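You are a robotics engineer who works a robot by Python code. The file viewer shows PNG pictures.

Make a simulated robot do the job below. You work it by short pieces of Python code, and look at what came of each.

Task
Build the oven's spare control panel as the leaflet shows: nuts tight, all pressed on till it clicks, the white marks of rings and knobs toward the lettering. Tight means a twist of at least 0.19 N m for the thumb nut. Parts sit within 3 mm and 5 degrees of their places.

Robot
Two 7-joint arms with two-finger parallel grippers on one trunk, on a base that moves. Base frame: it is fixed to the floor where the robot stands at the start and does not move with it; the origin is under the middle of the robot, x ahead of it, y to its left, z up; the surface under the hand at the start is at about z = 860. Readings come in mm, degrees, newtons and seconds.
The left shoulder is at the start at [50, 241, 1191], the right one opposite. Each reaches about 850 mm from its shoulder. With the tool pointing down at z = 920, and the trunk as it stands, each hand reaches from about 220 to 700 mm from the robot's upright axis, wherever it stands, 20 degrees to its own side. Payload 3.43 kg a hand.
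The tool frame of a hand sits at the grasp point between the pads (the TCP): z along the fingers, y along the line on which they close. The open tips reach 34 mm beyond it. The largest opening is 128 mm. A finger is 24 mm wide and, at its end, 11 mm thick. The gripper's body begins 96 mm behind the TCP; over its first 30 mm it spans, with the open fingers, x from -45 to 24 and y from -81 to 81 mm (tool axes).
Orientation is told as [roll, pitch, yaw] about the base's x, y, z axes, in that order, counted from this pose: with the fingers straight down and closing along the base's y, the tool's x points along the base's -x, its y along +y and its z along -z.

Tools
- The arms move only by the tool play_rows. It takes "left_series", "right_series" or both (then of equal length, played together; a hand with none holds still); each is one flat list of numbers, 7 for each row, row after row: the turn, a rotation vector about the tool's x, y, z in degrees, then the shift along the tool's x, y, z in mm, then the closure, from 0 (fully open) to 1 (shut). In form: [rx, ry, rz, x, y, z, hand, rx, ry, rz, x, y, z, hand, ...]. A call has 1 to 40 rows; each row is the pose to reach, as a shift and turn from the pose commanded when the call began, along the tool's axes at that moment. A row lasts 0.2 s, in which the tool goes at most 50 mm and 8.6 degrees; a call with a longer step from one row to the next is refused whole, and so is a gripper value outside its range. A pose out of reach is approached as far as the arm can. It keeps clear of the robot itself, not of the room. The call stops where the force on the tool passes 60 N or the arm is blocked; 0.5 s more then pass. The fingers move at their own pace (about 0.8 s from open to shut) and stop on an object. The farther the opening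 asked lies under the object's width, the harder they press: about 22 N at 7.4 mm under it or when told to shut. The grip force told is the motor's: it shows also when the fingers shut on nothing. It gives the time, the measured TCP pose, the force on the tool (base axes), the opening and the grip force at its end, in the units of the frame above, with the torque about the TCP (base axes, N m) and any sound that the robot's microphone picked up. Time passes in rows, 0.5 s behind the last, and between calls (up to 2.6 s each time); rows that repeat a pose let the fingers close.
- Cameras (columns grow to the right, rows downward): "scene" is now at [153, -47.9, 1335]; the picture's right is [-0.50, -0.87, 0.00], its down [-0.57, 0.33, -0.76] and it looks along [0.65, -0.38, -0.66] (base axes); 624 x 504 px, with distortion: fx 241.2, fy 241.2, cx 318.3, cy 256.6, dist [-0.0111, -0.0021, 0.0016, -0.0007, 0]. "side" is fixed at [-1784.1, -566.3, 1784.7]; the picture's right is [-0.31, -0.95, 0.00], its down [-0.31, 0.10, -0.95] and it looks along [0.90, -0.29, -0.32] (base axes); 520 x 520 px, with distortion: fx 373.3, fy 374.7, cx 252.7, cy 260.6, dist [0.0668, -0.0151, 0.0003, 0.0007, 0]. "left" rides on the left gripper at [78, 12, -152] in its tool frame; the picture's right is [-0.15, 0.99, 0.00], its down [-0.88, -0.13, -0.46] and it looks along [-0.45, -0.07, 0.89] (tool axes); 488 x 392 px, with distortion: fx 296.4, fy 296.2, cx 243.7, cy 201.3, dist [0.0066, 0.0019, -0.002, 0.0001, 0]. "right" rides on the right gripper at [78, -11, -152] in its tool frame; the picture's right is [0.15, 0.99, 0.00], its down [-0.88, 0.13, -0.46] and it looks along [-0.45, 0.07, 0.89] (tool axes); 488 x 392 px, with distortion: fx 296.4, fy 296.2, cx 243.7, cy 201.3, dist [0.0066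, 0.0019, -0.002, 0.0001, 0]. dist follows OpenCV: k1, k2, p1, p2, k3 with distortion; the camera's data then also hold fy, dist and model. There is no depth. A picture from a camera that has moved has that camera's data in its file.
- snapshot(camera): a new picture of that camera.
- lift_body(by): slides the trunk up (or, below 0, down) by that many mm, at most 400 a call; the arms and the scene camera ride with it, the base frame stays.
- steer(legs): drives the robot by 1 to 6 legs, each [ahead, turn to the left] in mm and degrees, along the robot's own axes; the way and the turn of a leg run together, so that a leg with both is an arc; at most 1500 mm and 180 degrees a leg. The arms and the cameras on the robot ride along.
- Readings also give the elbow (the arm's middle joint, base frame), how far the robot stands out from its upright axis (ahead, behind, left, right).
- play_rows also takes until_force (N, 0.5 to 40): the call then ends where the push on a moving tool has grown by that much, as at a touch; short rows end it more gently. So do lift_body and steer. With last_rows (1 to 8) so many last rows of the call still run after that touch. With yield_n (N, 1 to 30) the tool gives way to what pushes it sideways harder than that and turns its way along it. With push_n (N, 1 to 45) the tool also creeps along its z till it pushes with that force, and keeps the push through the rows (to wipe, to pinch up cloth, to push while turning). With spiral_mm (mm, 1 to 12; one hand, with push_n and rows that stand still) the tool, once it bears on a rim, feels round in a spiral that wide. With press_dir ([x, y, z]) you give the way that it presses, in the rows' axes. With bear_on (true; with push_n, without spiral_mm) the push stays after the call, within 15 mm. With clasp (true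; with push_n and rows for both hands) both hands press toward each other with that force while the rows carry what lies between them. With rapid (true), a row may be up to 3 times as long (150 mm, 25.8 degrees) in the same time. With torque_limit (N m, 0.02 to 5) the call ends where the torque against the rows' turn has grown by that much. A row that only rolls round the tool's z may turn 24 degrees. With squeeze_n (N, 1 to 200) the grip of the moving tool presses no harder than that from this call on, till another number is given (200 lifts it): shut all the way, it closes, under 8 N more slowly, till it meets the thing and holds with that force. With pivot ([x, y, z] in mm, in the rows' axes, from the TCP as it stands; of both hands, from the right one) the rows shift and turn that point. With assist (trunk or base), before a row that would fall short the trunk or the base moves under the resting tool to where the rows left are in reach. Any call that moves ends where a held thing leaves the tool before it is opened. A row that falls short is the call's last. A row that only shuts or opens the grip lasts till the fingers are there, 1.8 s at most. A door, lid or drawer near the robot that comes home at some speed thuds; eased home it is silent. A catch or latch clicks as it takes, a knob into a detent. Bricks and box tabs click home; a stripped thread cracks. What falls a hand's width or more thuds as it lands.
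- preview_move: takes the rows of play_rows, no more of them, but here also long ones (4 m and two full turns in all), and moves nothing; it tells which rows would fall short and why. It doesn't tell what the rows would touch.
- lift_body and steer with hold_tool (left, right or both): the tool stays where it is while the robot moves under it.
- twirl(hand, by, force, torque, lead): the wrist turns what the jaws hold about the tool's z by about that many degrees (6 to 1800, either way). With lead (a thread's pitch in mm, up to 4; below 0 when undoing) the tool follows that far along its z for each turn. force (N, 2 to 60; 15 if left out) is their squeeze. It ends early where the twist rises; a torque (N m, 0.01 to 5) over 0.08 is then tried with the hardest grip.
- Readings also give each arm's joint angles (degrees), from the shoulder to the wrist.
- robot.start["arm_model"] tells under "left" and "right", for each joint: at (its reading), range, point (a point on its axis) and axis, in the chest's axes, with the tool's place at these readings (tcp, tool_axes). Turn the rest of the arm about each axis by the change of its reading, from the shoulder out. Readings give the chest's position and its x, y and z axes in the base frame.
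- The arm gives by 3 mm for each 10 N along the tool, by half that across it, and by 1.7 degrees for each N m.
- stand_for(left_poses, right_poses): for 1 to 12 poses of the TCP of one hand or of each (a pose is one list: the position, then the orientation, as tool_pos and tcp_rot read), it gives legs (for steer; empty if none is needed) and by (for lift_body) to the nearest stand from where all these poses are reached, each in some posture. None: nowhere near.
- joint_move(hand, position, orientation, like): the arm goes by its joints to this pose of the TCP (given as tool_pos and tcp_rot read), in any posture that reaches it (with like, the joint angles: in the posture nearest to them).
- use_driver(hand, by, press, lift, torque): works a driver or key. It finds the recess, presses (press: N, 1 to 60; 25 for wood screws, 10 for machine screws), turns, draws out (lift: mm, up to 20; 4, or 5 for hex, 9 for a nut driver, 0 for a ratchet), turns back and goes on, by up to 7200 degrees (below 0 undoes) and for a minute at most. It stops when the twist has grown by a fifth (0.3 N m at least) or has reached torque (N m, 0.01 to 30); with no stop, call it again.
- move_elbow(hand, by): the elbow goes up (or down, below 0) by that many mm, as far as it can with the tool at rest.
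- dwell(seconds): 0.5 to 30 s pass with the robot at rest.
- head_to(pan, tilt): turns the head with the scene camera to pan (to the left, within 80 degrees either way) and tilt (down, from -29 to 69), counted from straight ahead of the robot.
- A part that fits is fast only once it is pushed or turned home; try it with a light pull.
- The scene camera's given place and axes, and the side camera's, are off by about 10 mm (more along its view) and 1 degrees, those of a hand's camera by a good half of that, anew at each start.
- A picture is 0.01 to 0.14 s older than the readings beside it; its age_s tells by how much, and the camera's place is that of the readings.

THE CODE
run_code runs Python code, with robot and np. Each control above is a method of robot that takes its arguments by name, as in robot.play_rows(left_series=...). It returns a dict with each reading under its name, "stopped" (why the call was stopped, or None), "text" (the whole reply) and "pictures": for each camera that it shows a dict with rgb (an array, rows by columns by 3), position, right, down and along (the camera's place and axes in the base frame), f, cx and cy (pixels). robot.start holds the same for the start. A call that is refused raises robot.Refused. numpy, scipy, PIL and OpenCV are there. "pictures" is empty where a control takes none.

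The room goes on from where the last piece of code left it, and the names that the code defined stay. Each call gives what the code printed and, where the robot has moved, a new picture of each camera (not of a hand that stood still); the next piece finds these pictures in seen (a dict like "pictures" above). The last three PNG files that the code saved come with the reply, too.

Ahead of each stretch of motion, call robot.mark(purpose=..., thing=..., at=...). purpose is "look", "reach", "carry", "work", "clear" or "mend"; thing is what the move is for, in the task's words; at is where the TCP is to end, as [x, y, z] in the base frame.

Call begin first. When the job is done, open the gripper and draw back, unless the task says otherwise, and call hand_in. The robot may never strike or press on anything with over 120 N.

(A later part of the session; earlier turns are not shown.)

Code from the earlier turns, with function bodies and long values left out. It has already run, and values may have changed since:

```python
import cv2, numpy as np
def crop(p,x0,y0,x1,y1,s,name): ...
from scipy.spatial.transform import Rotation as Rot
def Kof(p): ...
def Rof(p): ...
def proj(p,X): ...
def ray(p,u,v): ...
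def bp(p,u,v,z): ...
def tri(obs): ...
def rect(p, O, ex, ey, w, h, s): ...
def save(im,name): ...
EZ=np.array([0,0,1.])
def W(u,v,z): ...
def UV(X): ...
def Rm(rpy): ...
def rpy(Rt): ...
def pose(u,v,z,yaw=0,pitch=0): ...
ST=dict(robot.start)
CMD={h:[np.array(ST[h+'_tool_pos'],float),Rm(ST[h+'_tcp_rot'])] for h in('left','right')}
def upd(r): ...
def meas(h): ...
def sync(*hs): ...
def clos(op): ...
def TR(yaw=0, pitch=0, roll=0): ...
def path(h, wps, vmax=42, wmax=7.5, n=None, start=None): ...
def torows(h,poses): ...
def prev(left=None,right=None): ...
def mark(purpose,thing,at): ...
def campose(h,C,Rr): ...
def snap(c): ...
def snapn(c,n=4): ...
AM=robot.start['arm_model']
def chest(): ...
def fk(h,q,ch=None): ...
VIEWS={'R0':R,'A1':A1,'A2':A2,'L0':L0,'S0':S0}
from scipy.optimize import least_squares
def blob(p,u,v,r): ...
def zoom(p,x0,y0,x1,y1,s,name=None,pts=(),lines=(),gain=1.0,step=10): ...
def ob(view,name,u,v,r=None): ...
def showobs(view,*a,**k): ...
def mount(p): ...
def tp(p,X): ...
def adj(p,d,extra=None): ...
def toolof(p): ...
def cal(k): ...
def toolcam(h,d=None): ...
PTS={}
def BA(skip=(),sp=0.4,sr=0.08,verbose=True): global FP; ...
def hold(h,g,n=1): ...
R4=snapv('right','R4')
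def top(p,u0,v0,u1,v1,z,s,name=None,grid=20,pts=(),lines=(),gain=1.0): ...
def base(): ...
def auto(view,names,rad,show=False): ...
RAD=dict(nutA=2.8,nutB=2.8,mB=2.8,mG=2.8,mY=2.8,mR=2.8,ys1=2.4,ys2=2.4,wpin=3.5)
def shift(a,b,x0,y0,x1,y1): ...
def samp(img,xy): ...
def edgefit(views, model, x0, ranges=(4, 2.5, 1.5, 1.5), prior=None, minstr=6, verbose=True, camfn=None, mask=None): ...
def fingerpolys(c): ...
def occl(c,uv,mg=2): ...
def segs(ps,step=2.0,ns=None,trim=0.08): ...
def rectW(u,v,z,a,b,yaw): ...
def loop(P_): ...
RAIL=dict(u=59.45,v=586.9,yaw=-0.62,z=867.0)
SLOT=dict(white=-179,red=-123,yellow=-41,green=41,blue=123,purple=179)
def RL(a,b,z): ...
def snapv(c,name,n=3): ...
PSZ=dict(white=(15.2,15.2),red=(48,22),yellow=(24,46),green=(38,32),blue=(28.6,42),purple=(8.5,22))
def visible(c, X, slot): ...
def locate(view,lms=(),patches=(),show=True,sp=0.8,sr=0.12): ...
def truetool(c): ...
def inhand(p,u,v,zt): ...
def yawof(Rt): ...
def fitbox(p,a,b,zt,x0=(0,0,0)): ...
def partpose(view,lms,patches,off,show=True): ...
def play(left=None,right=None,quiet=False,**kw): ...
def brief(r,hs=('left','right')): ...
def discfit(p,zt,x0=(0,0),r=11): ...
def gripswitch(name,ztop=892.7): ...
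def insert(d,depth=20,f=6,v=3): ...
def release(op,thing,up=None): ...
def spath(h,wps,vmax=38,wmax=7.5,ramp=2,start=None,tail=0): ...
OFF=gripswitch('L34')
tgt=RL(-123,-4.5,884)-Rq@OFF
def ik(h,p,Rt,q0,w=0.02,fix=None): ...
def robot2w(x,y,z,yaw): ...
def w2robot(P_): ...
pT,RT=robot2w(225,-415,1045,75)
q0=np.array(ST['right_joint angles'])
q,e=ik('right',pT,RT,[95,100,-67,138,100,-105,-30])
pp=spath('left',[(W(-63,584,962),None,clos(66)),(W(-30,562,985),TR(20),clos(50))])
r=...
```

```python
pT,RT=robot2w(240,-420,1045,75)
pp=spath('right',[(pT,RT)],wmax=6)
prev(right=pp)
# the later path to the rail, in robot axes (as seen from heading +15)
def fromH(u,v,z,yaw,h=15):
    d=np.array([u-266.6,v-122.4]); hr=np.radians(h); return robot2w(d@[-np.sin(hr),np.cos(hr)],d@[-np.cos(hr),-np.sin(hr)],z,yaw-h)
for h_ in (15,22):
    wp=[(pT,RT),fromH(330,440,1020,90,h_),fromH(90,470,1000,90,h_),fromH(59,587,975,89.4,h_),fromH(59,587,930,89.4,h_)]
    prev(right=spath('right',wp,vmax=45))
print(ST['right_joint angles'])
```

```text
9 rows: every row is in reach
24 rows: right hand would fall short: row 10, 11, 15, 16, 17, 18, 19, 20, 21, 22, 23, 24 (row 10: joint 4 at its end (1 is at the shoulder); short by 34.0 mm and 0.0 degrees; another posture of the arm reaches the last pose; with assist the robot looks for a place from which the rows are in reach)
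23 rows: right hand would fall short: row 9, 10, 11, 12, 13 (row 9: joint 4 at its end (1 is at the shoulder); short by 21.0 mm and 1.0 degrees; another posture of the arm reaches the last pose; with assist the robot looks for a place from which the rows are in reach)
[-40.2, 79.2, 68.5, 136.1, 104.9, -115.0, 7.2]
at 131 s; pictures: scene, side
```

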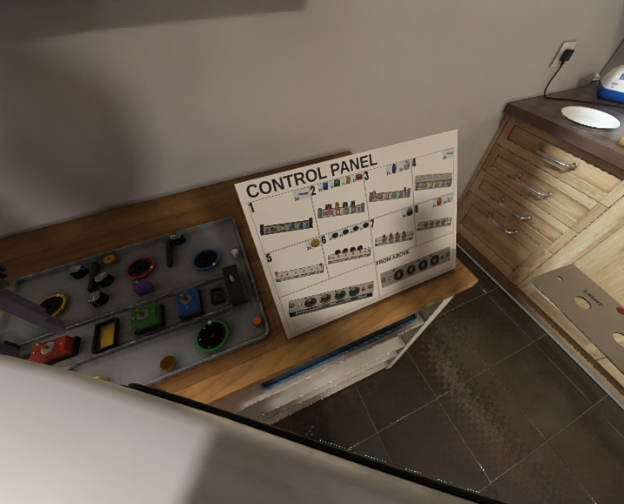

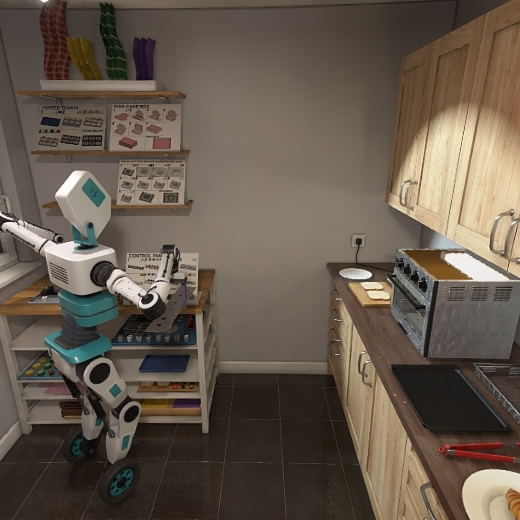

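```python
mark('carry','face plate (held aside until step 4)',pT)
r=play(right=spath('right',[(pT,RT)],wmax=6))
mark('reach','yellow switch',W(-2.3,484,914))
r=upd(robot.steer(legs=[[0,27]],hold_tool='left')); sync(); brief(r); print(base())
pp=spath('left',[(W(-6,492,968),TR(70),clos(43)),(W(-2.3,484,945),TR(77.7)),(W(-2.3,484,914.2),None)],tail=1)
prev(left=pp);
```

```text
t 133.5 stopped: None
  right uvz [ 744.2   42.5 1045.9] rpy [-0.2 -0.1 35.9] err [ 0.1 -2.2  0.9] F [ 0.2  0.3 -3.1] M [-0.04  0.02  0.03] op 87.7 gf 21.8
    q [-52, 73, 79, 135, 101, -116, -44] elbow [ 687. -221. 1149.]
t 139.1 stopped: None
  left uvz [-34.5 557.6 984.2] rpy [ 0.2 -0.3 20.9] err [0. 0. 0.] F [ 0.4 -0.3  0.2] M [-0.02  0.02 -0.02] op 49.4 gf 0.0
    q [32, 70, -18, 119, 82, -111, 68] elbow [-225.  350. 1113.]
  right uvz [ 727.2  273.5 1045.6] rpy [-0.  -0.4 64. ] err [0. 0. 0.] F [-0.6 -0.1 -3.3] M [-0.02  0.03 -0.03] op 87.7 gf 22.1
    q [-52, 73, 79, 134, 101, -116, -44] elbow [ 800.    9. 1150.]
(array([268.1, 126.9]), -11.4)
12 rows: every row is in reach
at 139 s; pictures: scene, right, left, side
```

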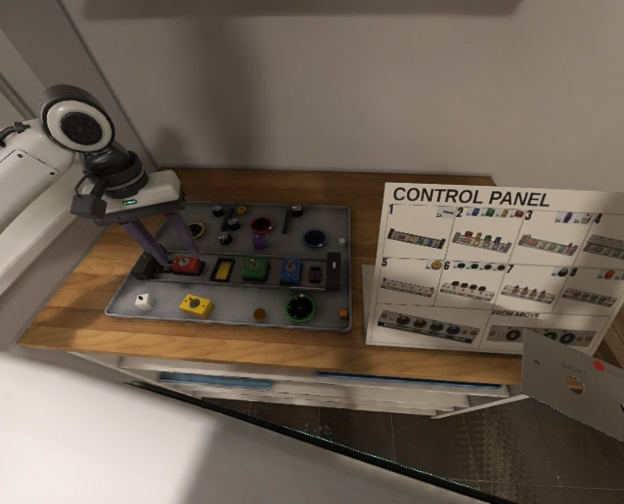

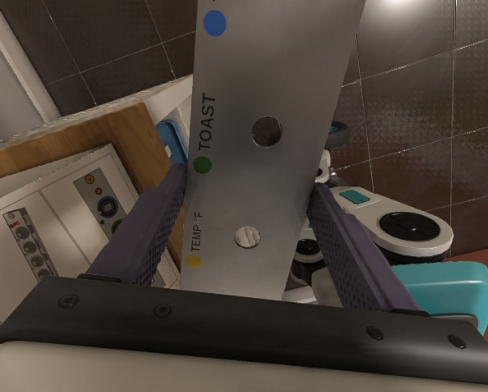

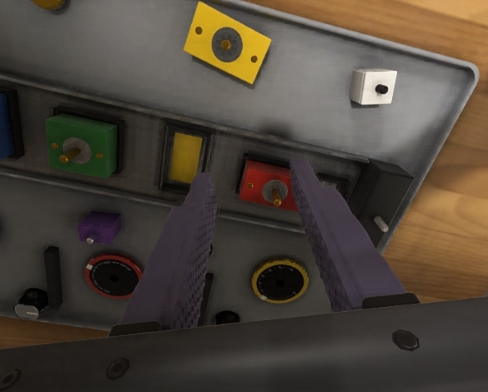

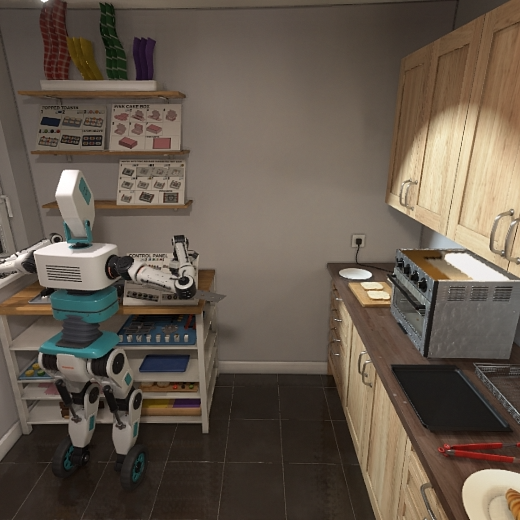

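```python
snapv('left','L37'); c=locate('L37',['mY','ys1','ys2','mR'],['yellow'])
top(c,-150,460,-85,515,892.7,12,'b.png',grid=10);
r=play(left=pp)
OFF=gripswitch('L38')
Rq=TR(-0.62); tgt=RL(-41,-4.5,884)-Rq@OFF
if 29<ST['left_opening']<34:
    mark('carry','yellow switch',tgt-EZ*17)
    pp=spath('left',[(W(-2,486,940),None),(W(6,520,958),TR(25)),(tgt+W(-2,-6,20),Rq),(tgt,None)],vmax=34,tail=2)
    if 'every row' in prev(left=pp)['text']:
        r=play(left=pp)
        snapv('left','L39'); c,t,Rt,X=partpose('L39',['mY','nutA','mG2','mR'],['white'],OFF); print('need',np.round(UV(RL(-41,-4.5,884)-X),2), discfit(VIEWS['L39'],OFF[2]-30))
        zoom(VIEWS['L39'],60,0,488,300,3.4,name='a.png',gain=1.5);
```

```text
edgefit n 9 of 12 med 0.21 inl 1.0
  locate L37 [-0.09  0.06  1.35  0.   -0.02 -0.02] {'mY': [-0.1, 0.0], 'ys1': [-0.1, 0.0], 'ys2': [-0.1, -0.0], 'mR': [-0.0, -0.1]}
t 141.8 stopped: None
  left uvz [ -4.2 483.4 914.1] rpy [ 0.2  0.  77.6] err [-1.9 -0.6 -0.1] F [ 0.9 -0.3 -0.2] M [ 0.02  0.03 -0.01] op 42.9 gf 0.0
    q [21, 83, -30, 135, 79, -89, 137] elbow [-250.  315. 1159.]
  edgefit n 46 of 48 med 0.11 inl 0.96
op 31.7 z [913.9 915.1 915.8 914.2] disc [ 2.78  0.1  10.69]
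16 rows: every row is in reach
t 146.4 stopped: None
  left uvz [ 17.8 585.6 937.3] rpy [ 0.1 -0.4 -0.5] err [-0.7  0.   1.3] F [ 0.1 -0.3  0.2] M [ 0.   -0.03  0.02] op 31.7 gf 22.2
    q [48, 64, -44, 114, 77, -103, 52] elbow [-202.  391. 1108.]
  edgefit n 7 of 7 med 0.1 inl 0.86
  locate L39 [-1.32 -0.49  2.02  0.06  0.02  0.17] {'mY': [0.2, 1.2], 'nutA': [0.0, -0.0]}
  tool [ 17.42 586.77 935.71] [-0.05 -0.39 -0.32] cmd [ 18.53 585.62 936.04] part [ 17.35 584.35 883.65]
  edgefit n 45 of 48 med 0.09 inl 0.91
need [ 1.05 -1.5   0.35] [ 2.53189769  0.08896222 10.89882707]
at 146 s; pictures: scene, left, side, b.png, a.png
```

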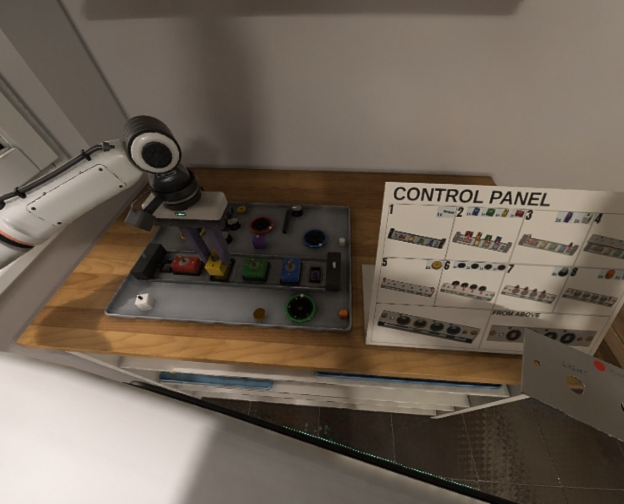

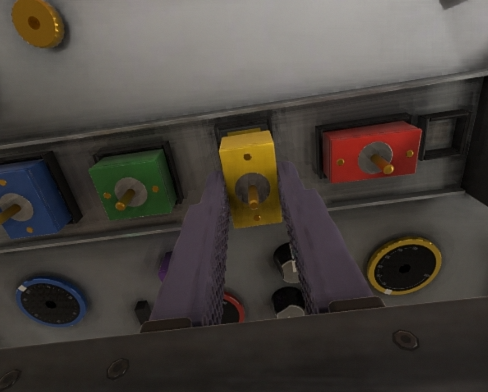

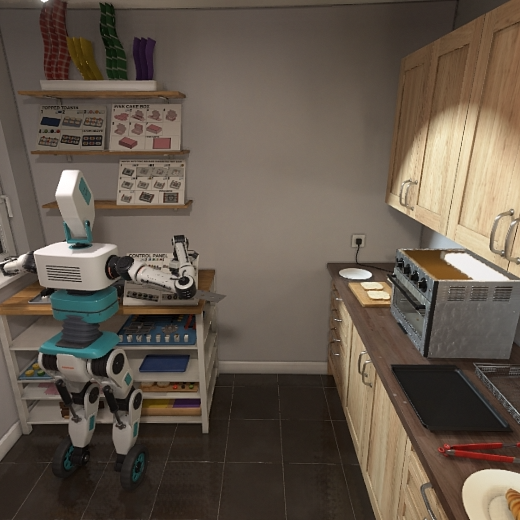

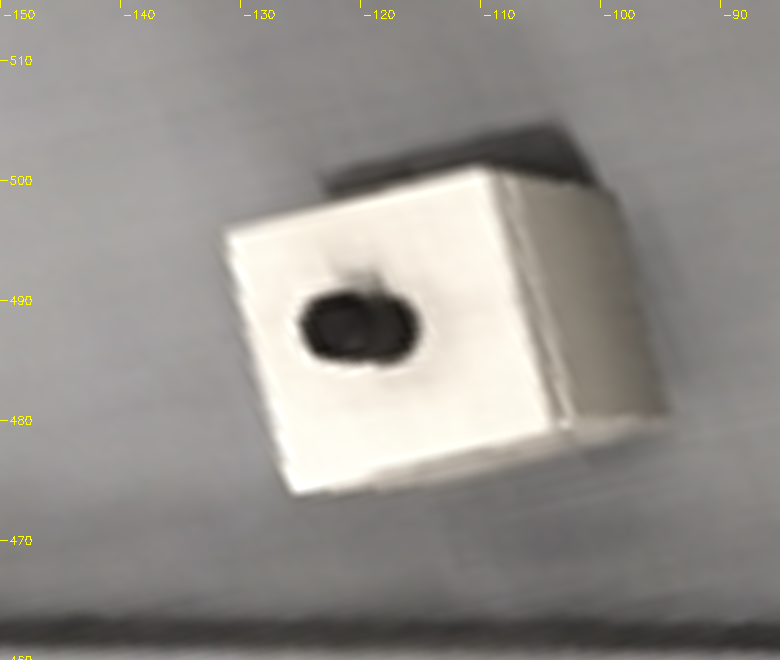

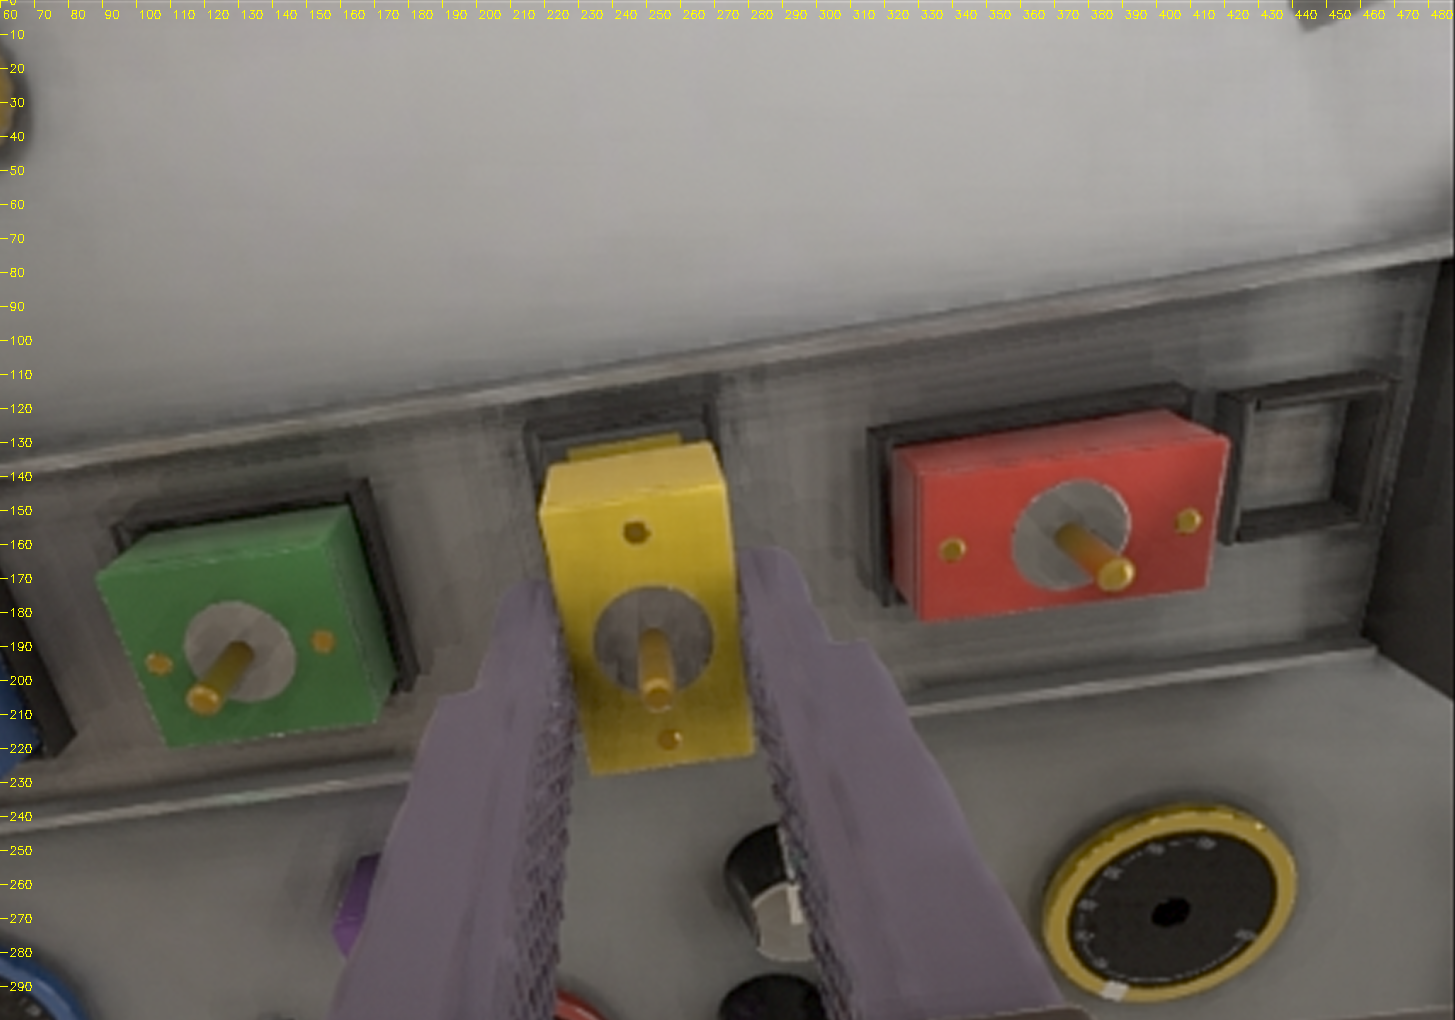

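```python
guess=dict(gA=RL(41-17,-4.5,897.5),gB=RL(41+17,-4.5,897.5),rA=RL(-123-22,-4.5,897.5),rB=RL(-123+22,-4.5,897.5),bA=RL(123,-4.5-19,897.5),bB=RL(123,-4.5+19,897.5))
use=dict(L37=['gA','gB','rB'],L31=['bA','bB'],L32=['bA','bB'],L39=['gA','gB','rA','rB'])
for n in guess: RAD[n]=2.2
for vw,nn in use.items():
    c=cal(vw)
    for n in nn:
        uv=proj(c,guess[n])[0]; b=blob(VIEWS[vw],uv[0],uv[1],2.0*296/((guess[n]-c['position'])@c['along'])); print(vw,n,np.round(b,1),np.round(UV(bp(c,*b,897.5)),2))
        if vw in('L37','L31'): PTS[n]=bp(c,*b,897.5)
OFF[0]=2.6
c,t,Rt,X=partpose('L39',['mY','nutA','mB','gA','gB','rB'],[],OFF); print('need',np.round(UV(RL(-41,-4.5,884)-X),2))
top(c,-40,535,80,620,867,10,'a.png',grid=10,gain=1.5,lines=[[UV(q) for q in (lambda r_:r_+r_[:1])(rectW(*UV(RL(SLOT[s],-4.5,867)),*PSZ[s],RAIL['yaw']))] for s in('yellow',)]);
```

```text
L37 gA [ 99. 155.] [ 82.45 582.56 897.5 ]
L37 gB [ 54.3 145.3] [116.48 582.   897.5 ]
L37 rB [249.4 185.6] [-41.42 583.16 897.5 ]
L31 bA [124.8 172.7] [181.44 562.   897.5 ]
L31 bB [142.6 222.1] [181.84 600.05 897.5 ]
L32 bA [113.  184.4] [181.33 561.97 897.5 ]
L32 bB [133.3 236.6] [181.76 599.87 897.5 ]
L39 gA [154.9 188.5] [ 82.58 581.72 897.5 ]
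L39 gB [106.6 195.1] [116.39 581.5  897.5 ]
L39 rA [409.6 153.1] [-84.53 582.96 897.5 ]
L39 rB [339.7 162.1] [-40.62 582.11 897.5 ]
  locate L39 [-0.84  0.73  1.34 -0.06  0.02  0.02] {'mY': [-0.3, 0.0], 'nutA': [-0.2, 0.0], 'mB': [0.3, -0.1], 'gA': [0.1, 0.2], 'gB': [-0.1, -0.1], 'rB': [0.0, 0.0]}
  tool [ 17.03 587.3  936.71] [ 0.04 -0.28 -0.45] cmd [ 18.53 585.62 936.04] part [ 16.88 584.96 884.65]
need [ 1.52 -2.11 -0.65]
at 146 s; pictures: a.png
```

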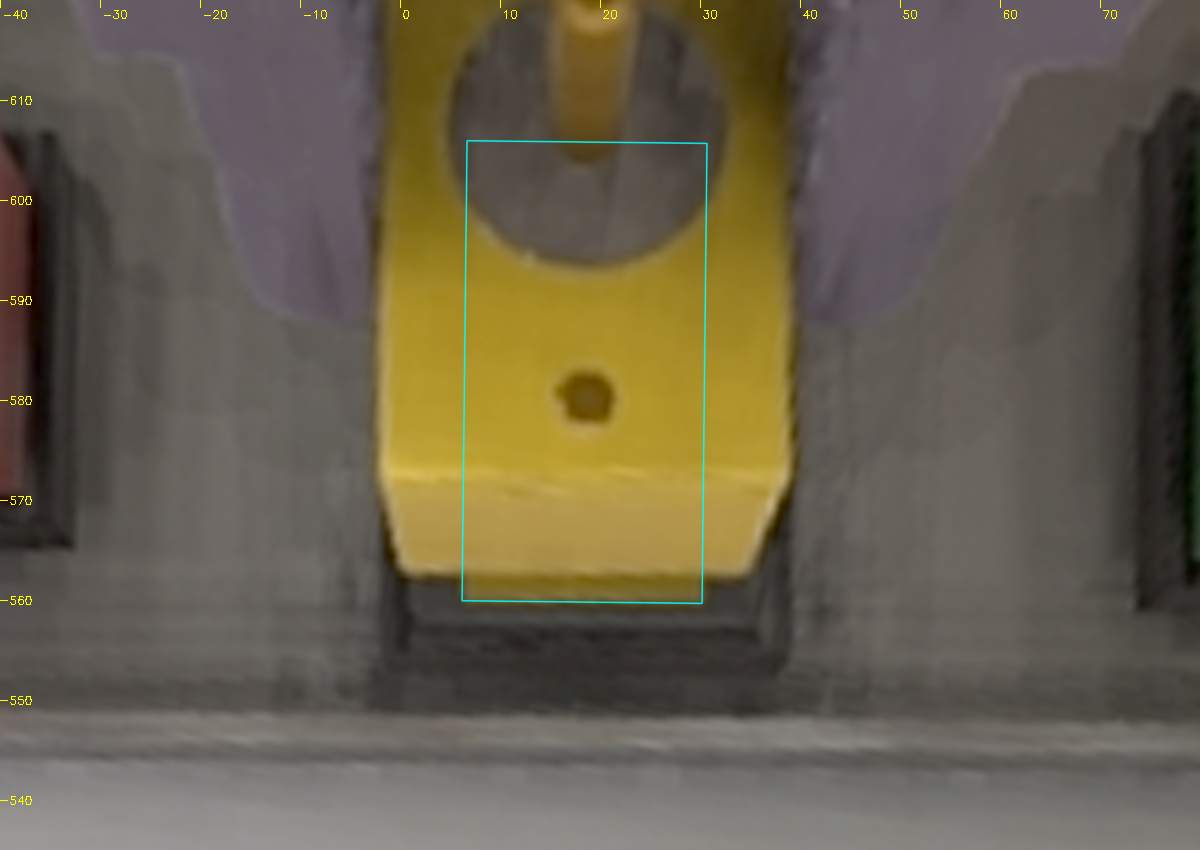

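```python
mark('work','yellow switch',tgt-EZ*17)
r=insert((1.2,-1.9),depth=21)
snapv('left','L40'); c,t,Rt,X=partpose('L40',['mY','nutA','mB','gA','gB','rB'],[],OFF)
```

```text
t 148.8 stopped: stopped in row 9 (left hand): the force on the tool changed by as much as was asked; the c
  left uvz [ 18.8 585.  918.7] rpy [ 0.2 -0.4 -0.5] err [-0.9  1.3  0. ] F [0.2 0.9 0.4] M [-0.01  0.03 -0.01] op 31.7 gf 22.1
    q [46, 64, -44, 114, 75, -101, 52] elbow [-200.  389. 1104.]
  locate L40 [-0.09  0.47 -0.3  -0.03  0.01  0.06] {'nutA': [-0.2, 0.0], 'mB': [0.0, -0.1], 'gA': [0.3, 0.2], 'gB': [-0.1, -0.1], 'rB': [-0.0, -0.0]}
  tool [ 18.49 585.2  918.54] [ 0.27 -0.3  -0.51] cmd [ 19.73 583.72 918.7 ] part [ 18.13 582.87 866.48]
at 149 s; pictures: scene, left, side
```

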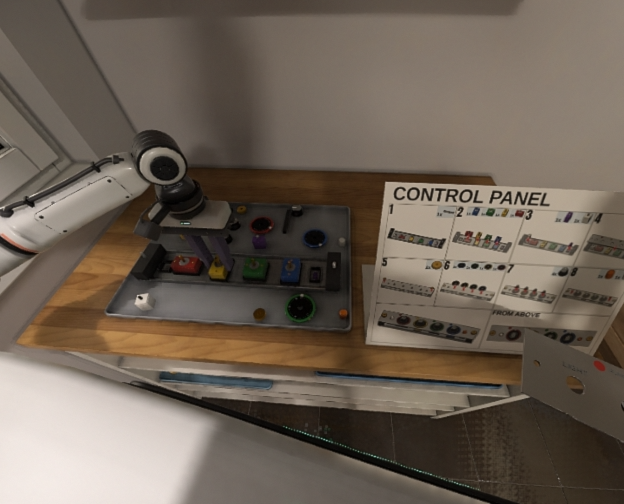

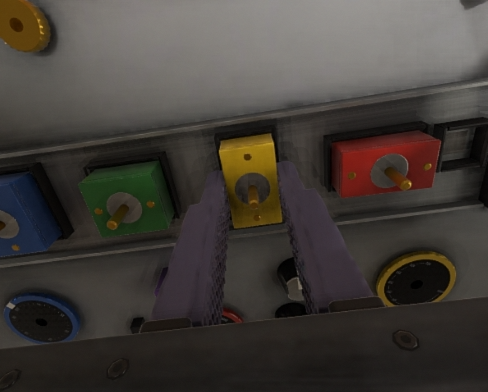

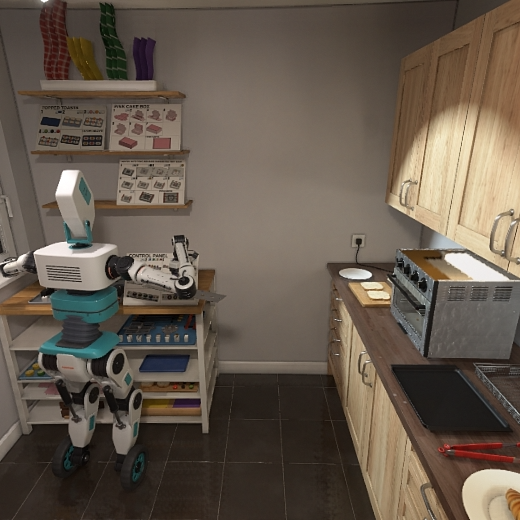

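```python
def rebase(t,h='left',z=False):
    CMD[h][0]=np.array([t[0],t[1],t[2] if z else CMD[h][0][2]])
rebase(t)
release(42,'yellow switch')
mark('reach','purple lamp body',W(90.2,665.5,914))
r=play(left=spath('left',[(W(19,586,960),None,clos(42)),(W(55,630,968),TR(3)),(W(88,663,955),TR(5.5)),(W(90.2,665.5,932),None),(W(90.2,665.5,914.2),None)],tail=1))
r=play(left=hold('left',1.0,1),squeeze_n=200)
p=snapv('left','L41'); zs=[meas('left')[0][2],p['fk'][0][2],toolof(p)[0][2],CMD['left'][0][2]]; zt=np.mean(zs)-892.7; print(zs,zt)
def toolview(p): tc=toolcam(p['cam']); tc['rgb']=p['rgb']; tc['op']=None; return tc
def toolrect(p,zt,s=14,half=30,gain=1.5,lines=()):
    im=rect(toolview(p),[-half,half,zt],[0,-1,0],[1,0,0],2*half,2*half,s); im=np.ascontiguousarray((255*(im/255.)**(1/gain)).astype(np.uint8))
    for k in range(-half,half,5):
        X=int((half+k)*s); cv2.line(im,(0,X),(7,X),(255,255,0),1); cv2.putText(im,str(k),(9,X+4),0,0.38,(255,255,0),1)
        cv2.line(im,(X,0),(X,7),(255,255,0),1); cv2.putText(im,str(-k),(X+2,18),0,0.38,(255,255,0),1)
    for ln in lines:
        ln=np.array(ln); q=np.round(np.c_[half-ln[:,1],half+ln[:,0]]*s*16).astype(np.int32); cv2.polylines(im,[q],False,(0,255,255),1,cv2.LINE_AA,4)
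    return im
save(np.hstack([toolrect(p,zt,12),toolrect(p,zt+30,12)]),'a.png')
```

```text
t 152.1 stopped: None
  left uvz [ 93.6 666.2 915.6] rpy [-0.2  0.   5.4] err [3.4 0.7 1.4] F [ 0.7  0.5 -1.3] M [-0.01  0.02 -0.03] op 42.7 gf 0.1
    q [64, 47, -60, 93, 73, -100, 57] elbow [-127.  467. 1103.]
t 153.2 stopped: None
  left uvz [ 93.9 666.3 915.5] rpy [-0.1 -0.1  5.4] err [3.7 0.8 1.3] F [ 0.8 -1.  -0.7] M [-0.03  0.01 -0.03] op 29.4 gf 22.0
    q [64, 47, -60, 93, 72, -100, 57] elbow [-127.  467. 1103.]
  > left_mean force: [0.14, 0.26, -0.01]
[np.float64(915.5), np.float64(913.8307741270878), np.float64(915.7544136027179), np.float64(914.2)] 22.121296932451287
at 153 s; pictures: scene, left, side, a.png
```

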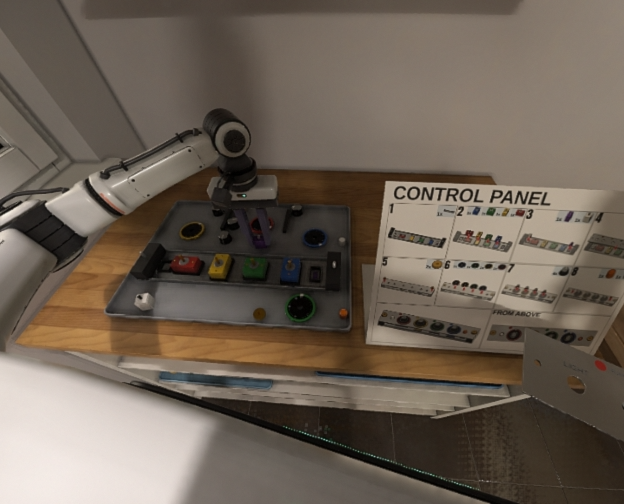

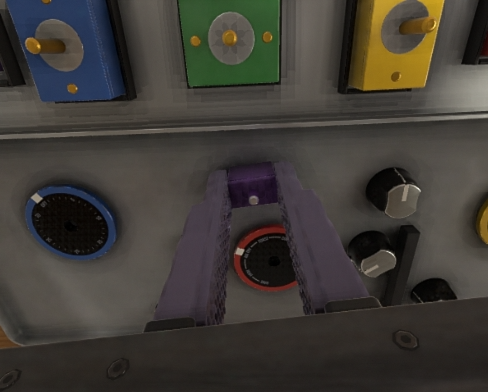

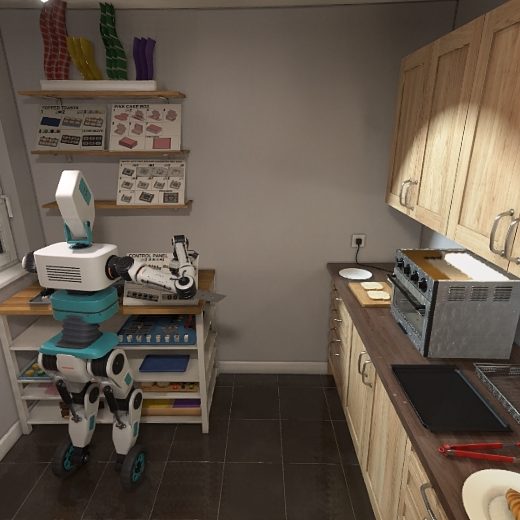

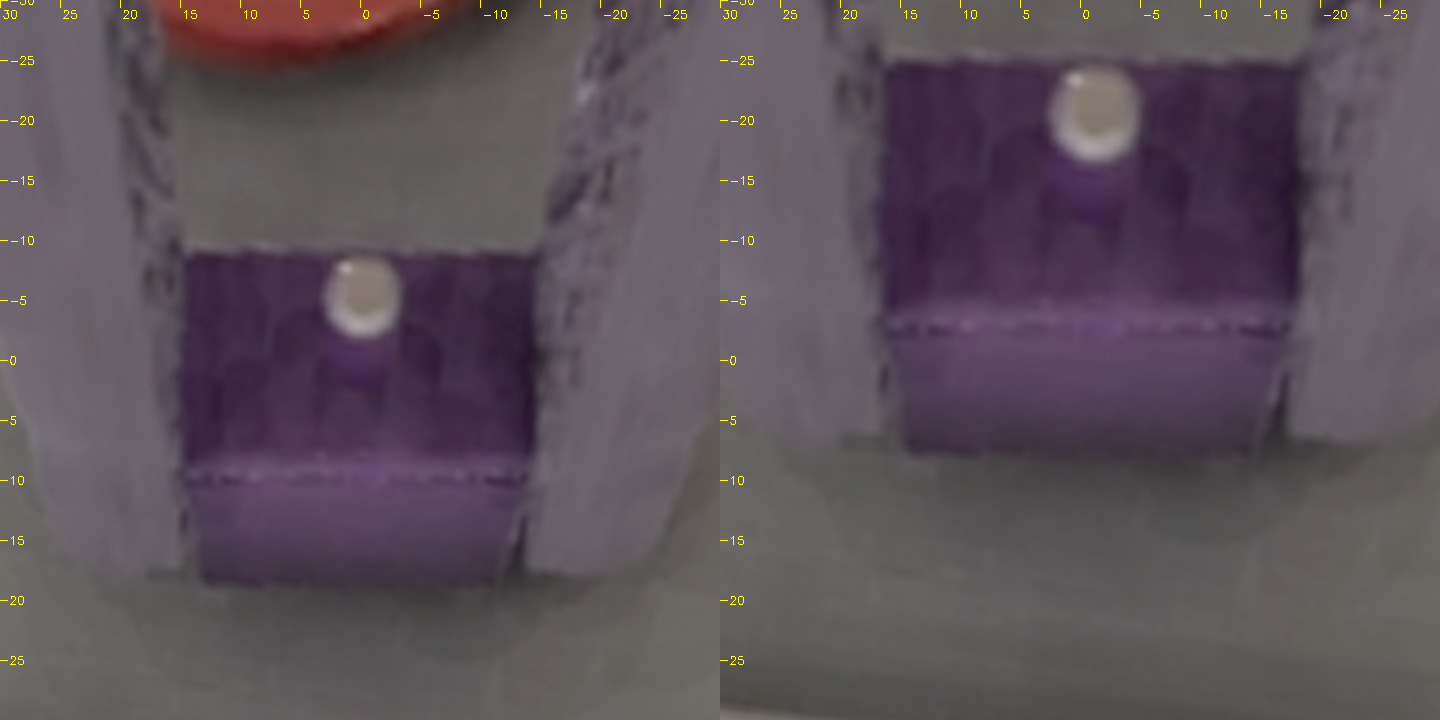

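```python
OFF=np.array([-0.25,0.1,zt+30]); Rq=TR(-90.62); tgt=RL(178.3,-4.5,884)-Rq@OFF
mark('carry','purple lamp body',tgt-EZ*17)
pp=spath('left',[(W(92,665,942),None),(W(190,655,962),TR(-55)),(tgt+W(-1,14,22),Rq),(tgt,None)],vmax=34,tail=2)
if 'every row' in prev(left=pp)['text']:
    r=play(left=pp)
    snapv('left','L42'); c,t,Rt,X=partpose('L42',['mB','mG2','bA','bB','gA','gB','nutA'],[],OFF); print('need',np.round(UV(RL(178.3,-4.5,884)-X),2))
    top(c,195,540,295,630,880,10,'a.png',grid=10,gain=1.7,lines=[[UV(q) for q in (lambda r_:r_+r_[:1])(rectW(*UV(RL(178.3,-4.5,880)),19.8,31.5,RAIL['yaw']))]]);
```

```text
19 rows: every row is in reach
t 157.3 stopped: None
  left uvz [238.4 579.6 938.1] rpy [  0.    0.1 -90.5] err [ 1.  -0.8  2. ] F [ 0.8 -0.2 -0.1] M [-0.01 -0.   -0.03] op 29.4 gf 22.2
    q [72, 32, -72, 104, 77, -101, -11] elbow [ -46.  508. 1117.]
  locate L42 [-0.25 -0.24  0.71  0.04 -0.14  0.02] {'mB': [0.2, -0.0], 'mG2': [0.3, 0.2], 'bA': [-0.6, 0.0], 'bB': [-0.1, -0.1], 'nutA': [0.3, -0.0]}
  tool [238.46 578.57 936.09] [ 5.000e-02  5.000e-02 -9.053e+01] cmd [237.44 580.37 936.12] part [238.66 578.72 883.97]
need [-0.97  1.75  0.03]
at 157 s; pictures: scene, left, side, a.png
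```

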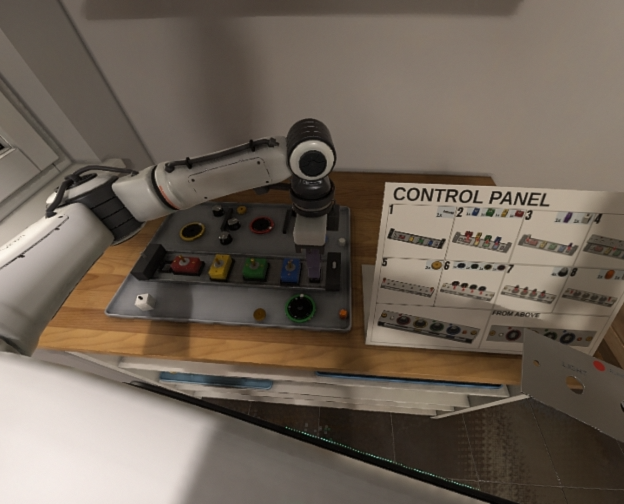

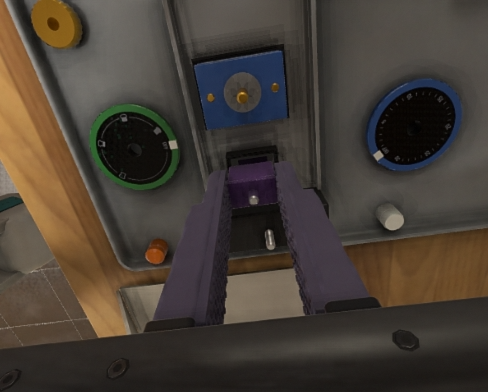

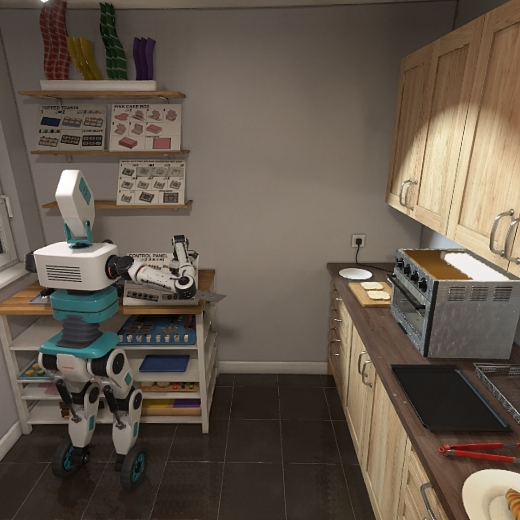

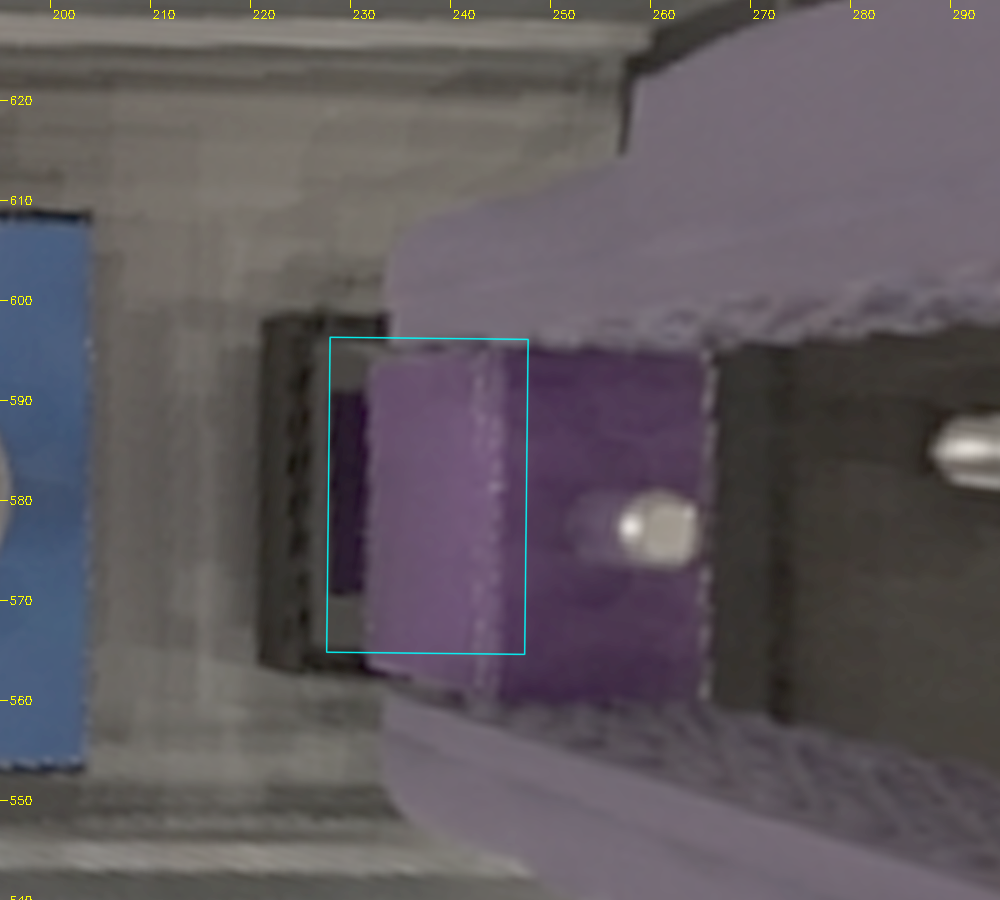

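```python
mark('work','purple lamp body',tgt-EZ*17)
r=insert((-0.9,1.5),depth=21)
snapv('left','L43'); c,t,Rt,X=partpose('L43',['mB','mG2','bA','bB','nutA'],[],OFF)
```

```text
t 159.9 stopped: stopped in row 9 (left hand): the force on the tool changed by as much as was asked; the c
  left uvz [236.7 579.7 918. ] rpy [  0.    0.1 -90.5] err [ 0.1 -2.2  0. ] F [-1.2  0.1  0.2] M [ 0.03  0.04 -0.02] op 29.4 gf 22.2
    q [71, 32, -74, 103, 75, -100, -11] elbow [ -50.  505. 1110.]
  locate L43 [-1.49 -0.09  0.2   0.06 -0.14  0.04] {'mB': [0.3, 0.0], 'mG2': [0.1, 0.1], 'bA': [-0.6, -0.1], 'bB': [-0.2, -0.1], 'nutA': [0.3, 0.0]}
  tool [237.2  579.79 918.16] [-4.000e-02  3.000e-02 -9.048e+01] cmd [236.54 581.87 918.  ] part [237.42 579.85 866.04]
at 160 s; pictures: scene, left, side
```

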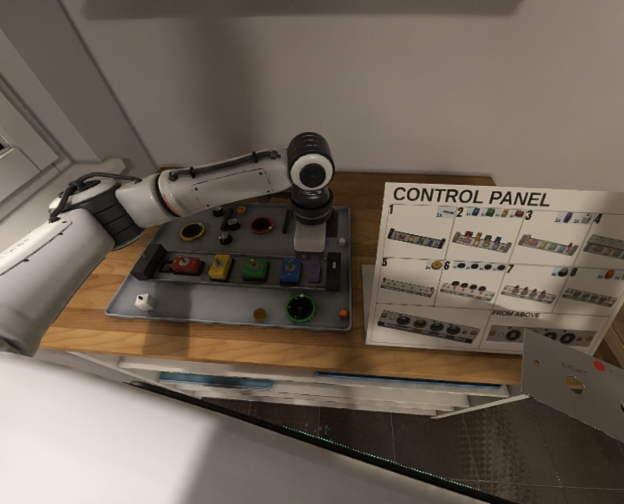

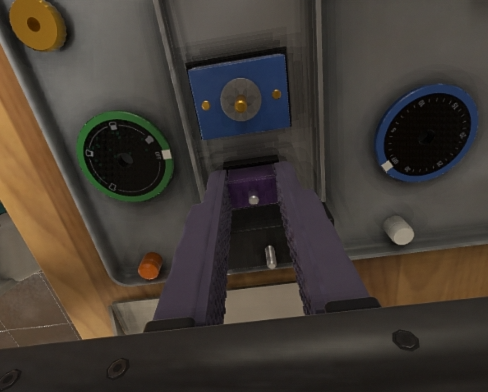

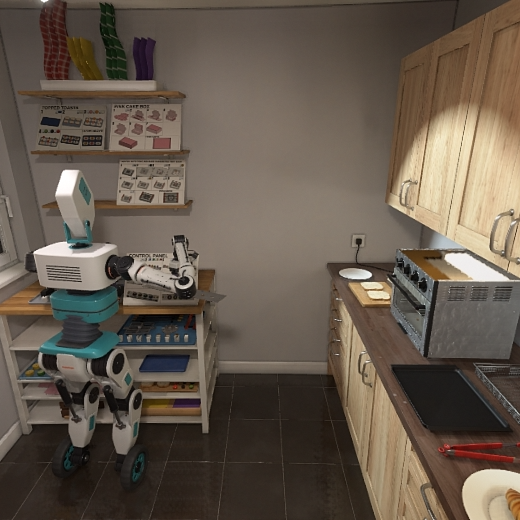

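```python
rebase(t)
release(40,'purple lamp body')
mark('reach','white button body',W(-117.8,487.6,914))
pp=spath('left',[(W(237,580,962),None,clos(40)),(W(60,540,985),TR(-83),clos(36)),(W(-112,490,960),TR(-75.7)),(W(-117.8,487.6,935),None),(W(-117.8,487.6,914.2),None)],tail=2)
if 'every row' in prev(left=pp)['text']:
    r=play(left=pp)
    r=play(left=hold('left',1.0,1),squeeze_n=200)
    p=snapv('left','L44'); zs=[meas('left')[0][2],p['fk'][0][2],toolof(p)[0][2],CMD['left'][0][2]]; zt=np.mean(zs)-892.7; print(zs,zt)
    save(np.hstack([toolrect(p,zt,12,gain=1),toolrect(p,zt+30,12,gain=1)]),'a.png')
```

```text
17 rows: every row is in reach
t 164.6 stopped: None
  left uvz [-116.9  487.1  914.6] rpy [  0.2   0.1 -75.8] err [ 0.9 -0.5  0.4] F [0.2 0.1 0. ] M [-0.02 -0.04  0.02] op 36.3 gf 0.1
    q [66, 103, -79, 126, 87, -77, -41] elbow [-267.  236. 1222.]
t 165.6 stopped: None
  left uvz [-116.8  487.2  914.6] rpy [  0.2   0.1 -75.8] err [ 1.  -0.4  0.4] F [-0.4 -0.6 -0.6] M [-0.    0.01  0.01] op 22.3 gf 22.7
    q [66, 103, -79, 126, 87, -77, -41] elbow [-267.  236. 1222.]
  > left_mean force: [0.23, -0.13, -0.05]
[np.float64(914.6), np.float64(914.9558022992065), np.float64(916.557062092981), np.float64(914.2)] 22.378216098046778
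at 166 s; pictures: scene, left, side, a.png
```

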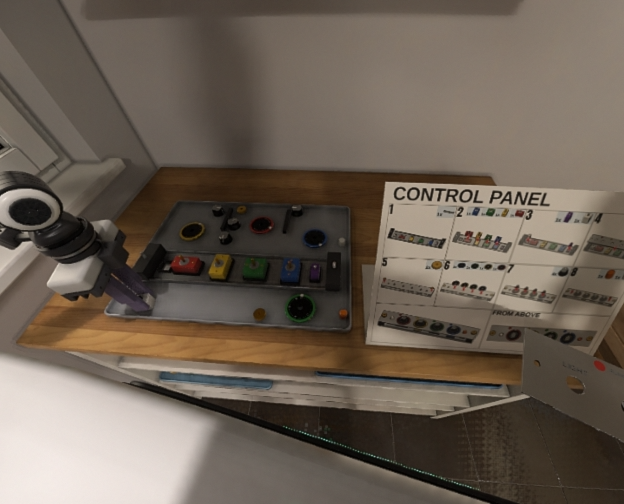

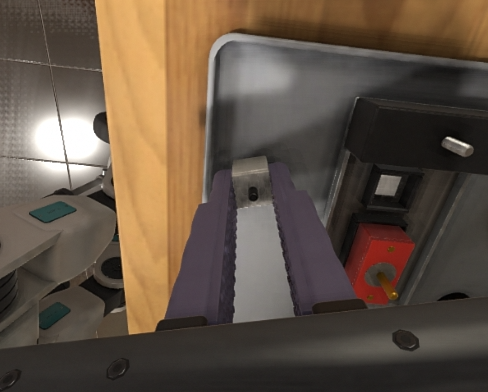

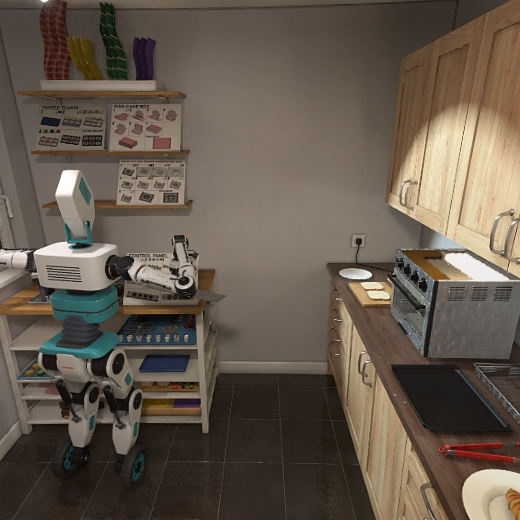

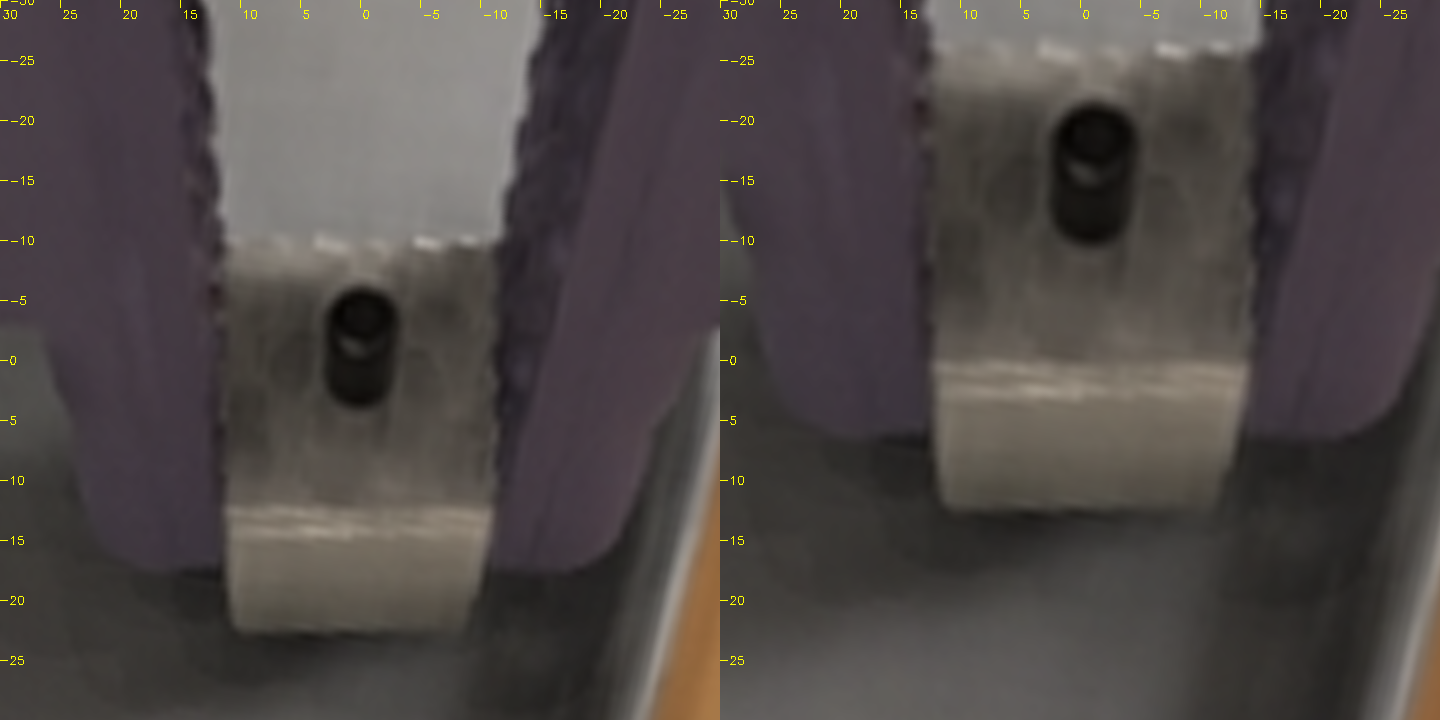

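```python
OFF=np.array([1.15,0.05,zt+30]); Rq=TR(-90.62); tgt=RL(-178.8,-4.5,884)-Rq@OFF
mark('carry','white button body',tgt-EZ*17)
pp=spath('left',[(W(-117.8,489,938),None),(W(-118,530,955),TR(-84)),(tgt+W(0,-6,17),Rq),(tgt,None)],vmax=30,tail=2)
if 'every row' in prev(left=pp)['text']:
    r=play(left=pp)
    snapv('left','L45'); c,t,Rt,X=partpose('L45',['mY','rB','gA','gB','nutA'],[],OFF); print('need',np.round(UV(RL(-178.8,-4.5,884)-X),2))
    top(c,-185,540,-85,630,880,10,'a.png',grid=10,gain=1.7,lines=[[UV(q) for q in (lambda r_:r_+r_[:1])(rectW(*UV(RL(-178.8,-4.5,880)),24.3,24.3,RAIL['yaw']))]]);
```

```text
9 rows: every row is in reach
t 167.7 stopped: None
  left uvz [-117.4  585.1  936.5] rpy [  0.2   0.2 -90.5] err [0.8 0.8 0.1] F [0.5 1.  0.6] M [ 0.03  0.04 -0.02] op 22.3 gf 22.4
    q [67, 87, -70, 106, 88, -87, -60] elbow [-253.  315. 1184.]
  locate L45 [ 0.6   1.54 -0.72  0.17 -0.04  0.44] {'mY': [-0.2, -0.5], 'rB': [0.3, 0.9]}
  tool [-116.33  584.77  937.22] [ 1.000e-02  0.000e+00 -8.998e+01] cmd [-118.24  584.27  936.38] part [-117.48  584.82  884.84]
need [-1.91 -0.49 -0.84]
at 168 s; pictures: scene, left, side, a.png
```

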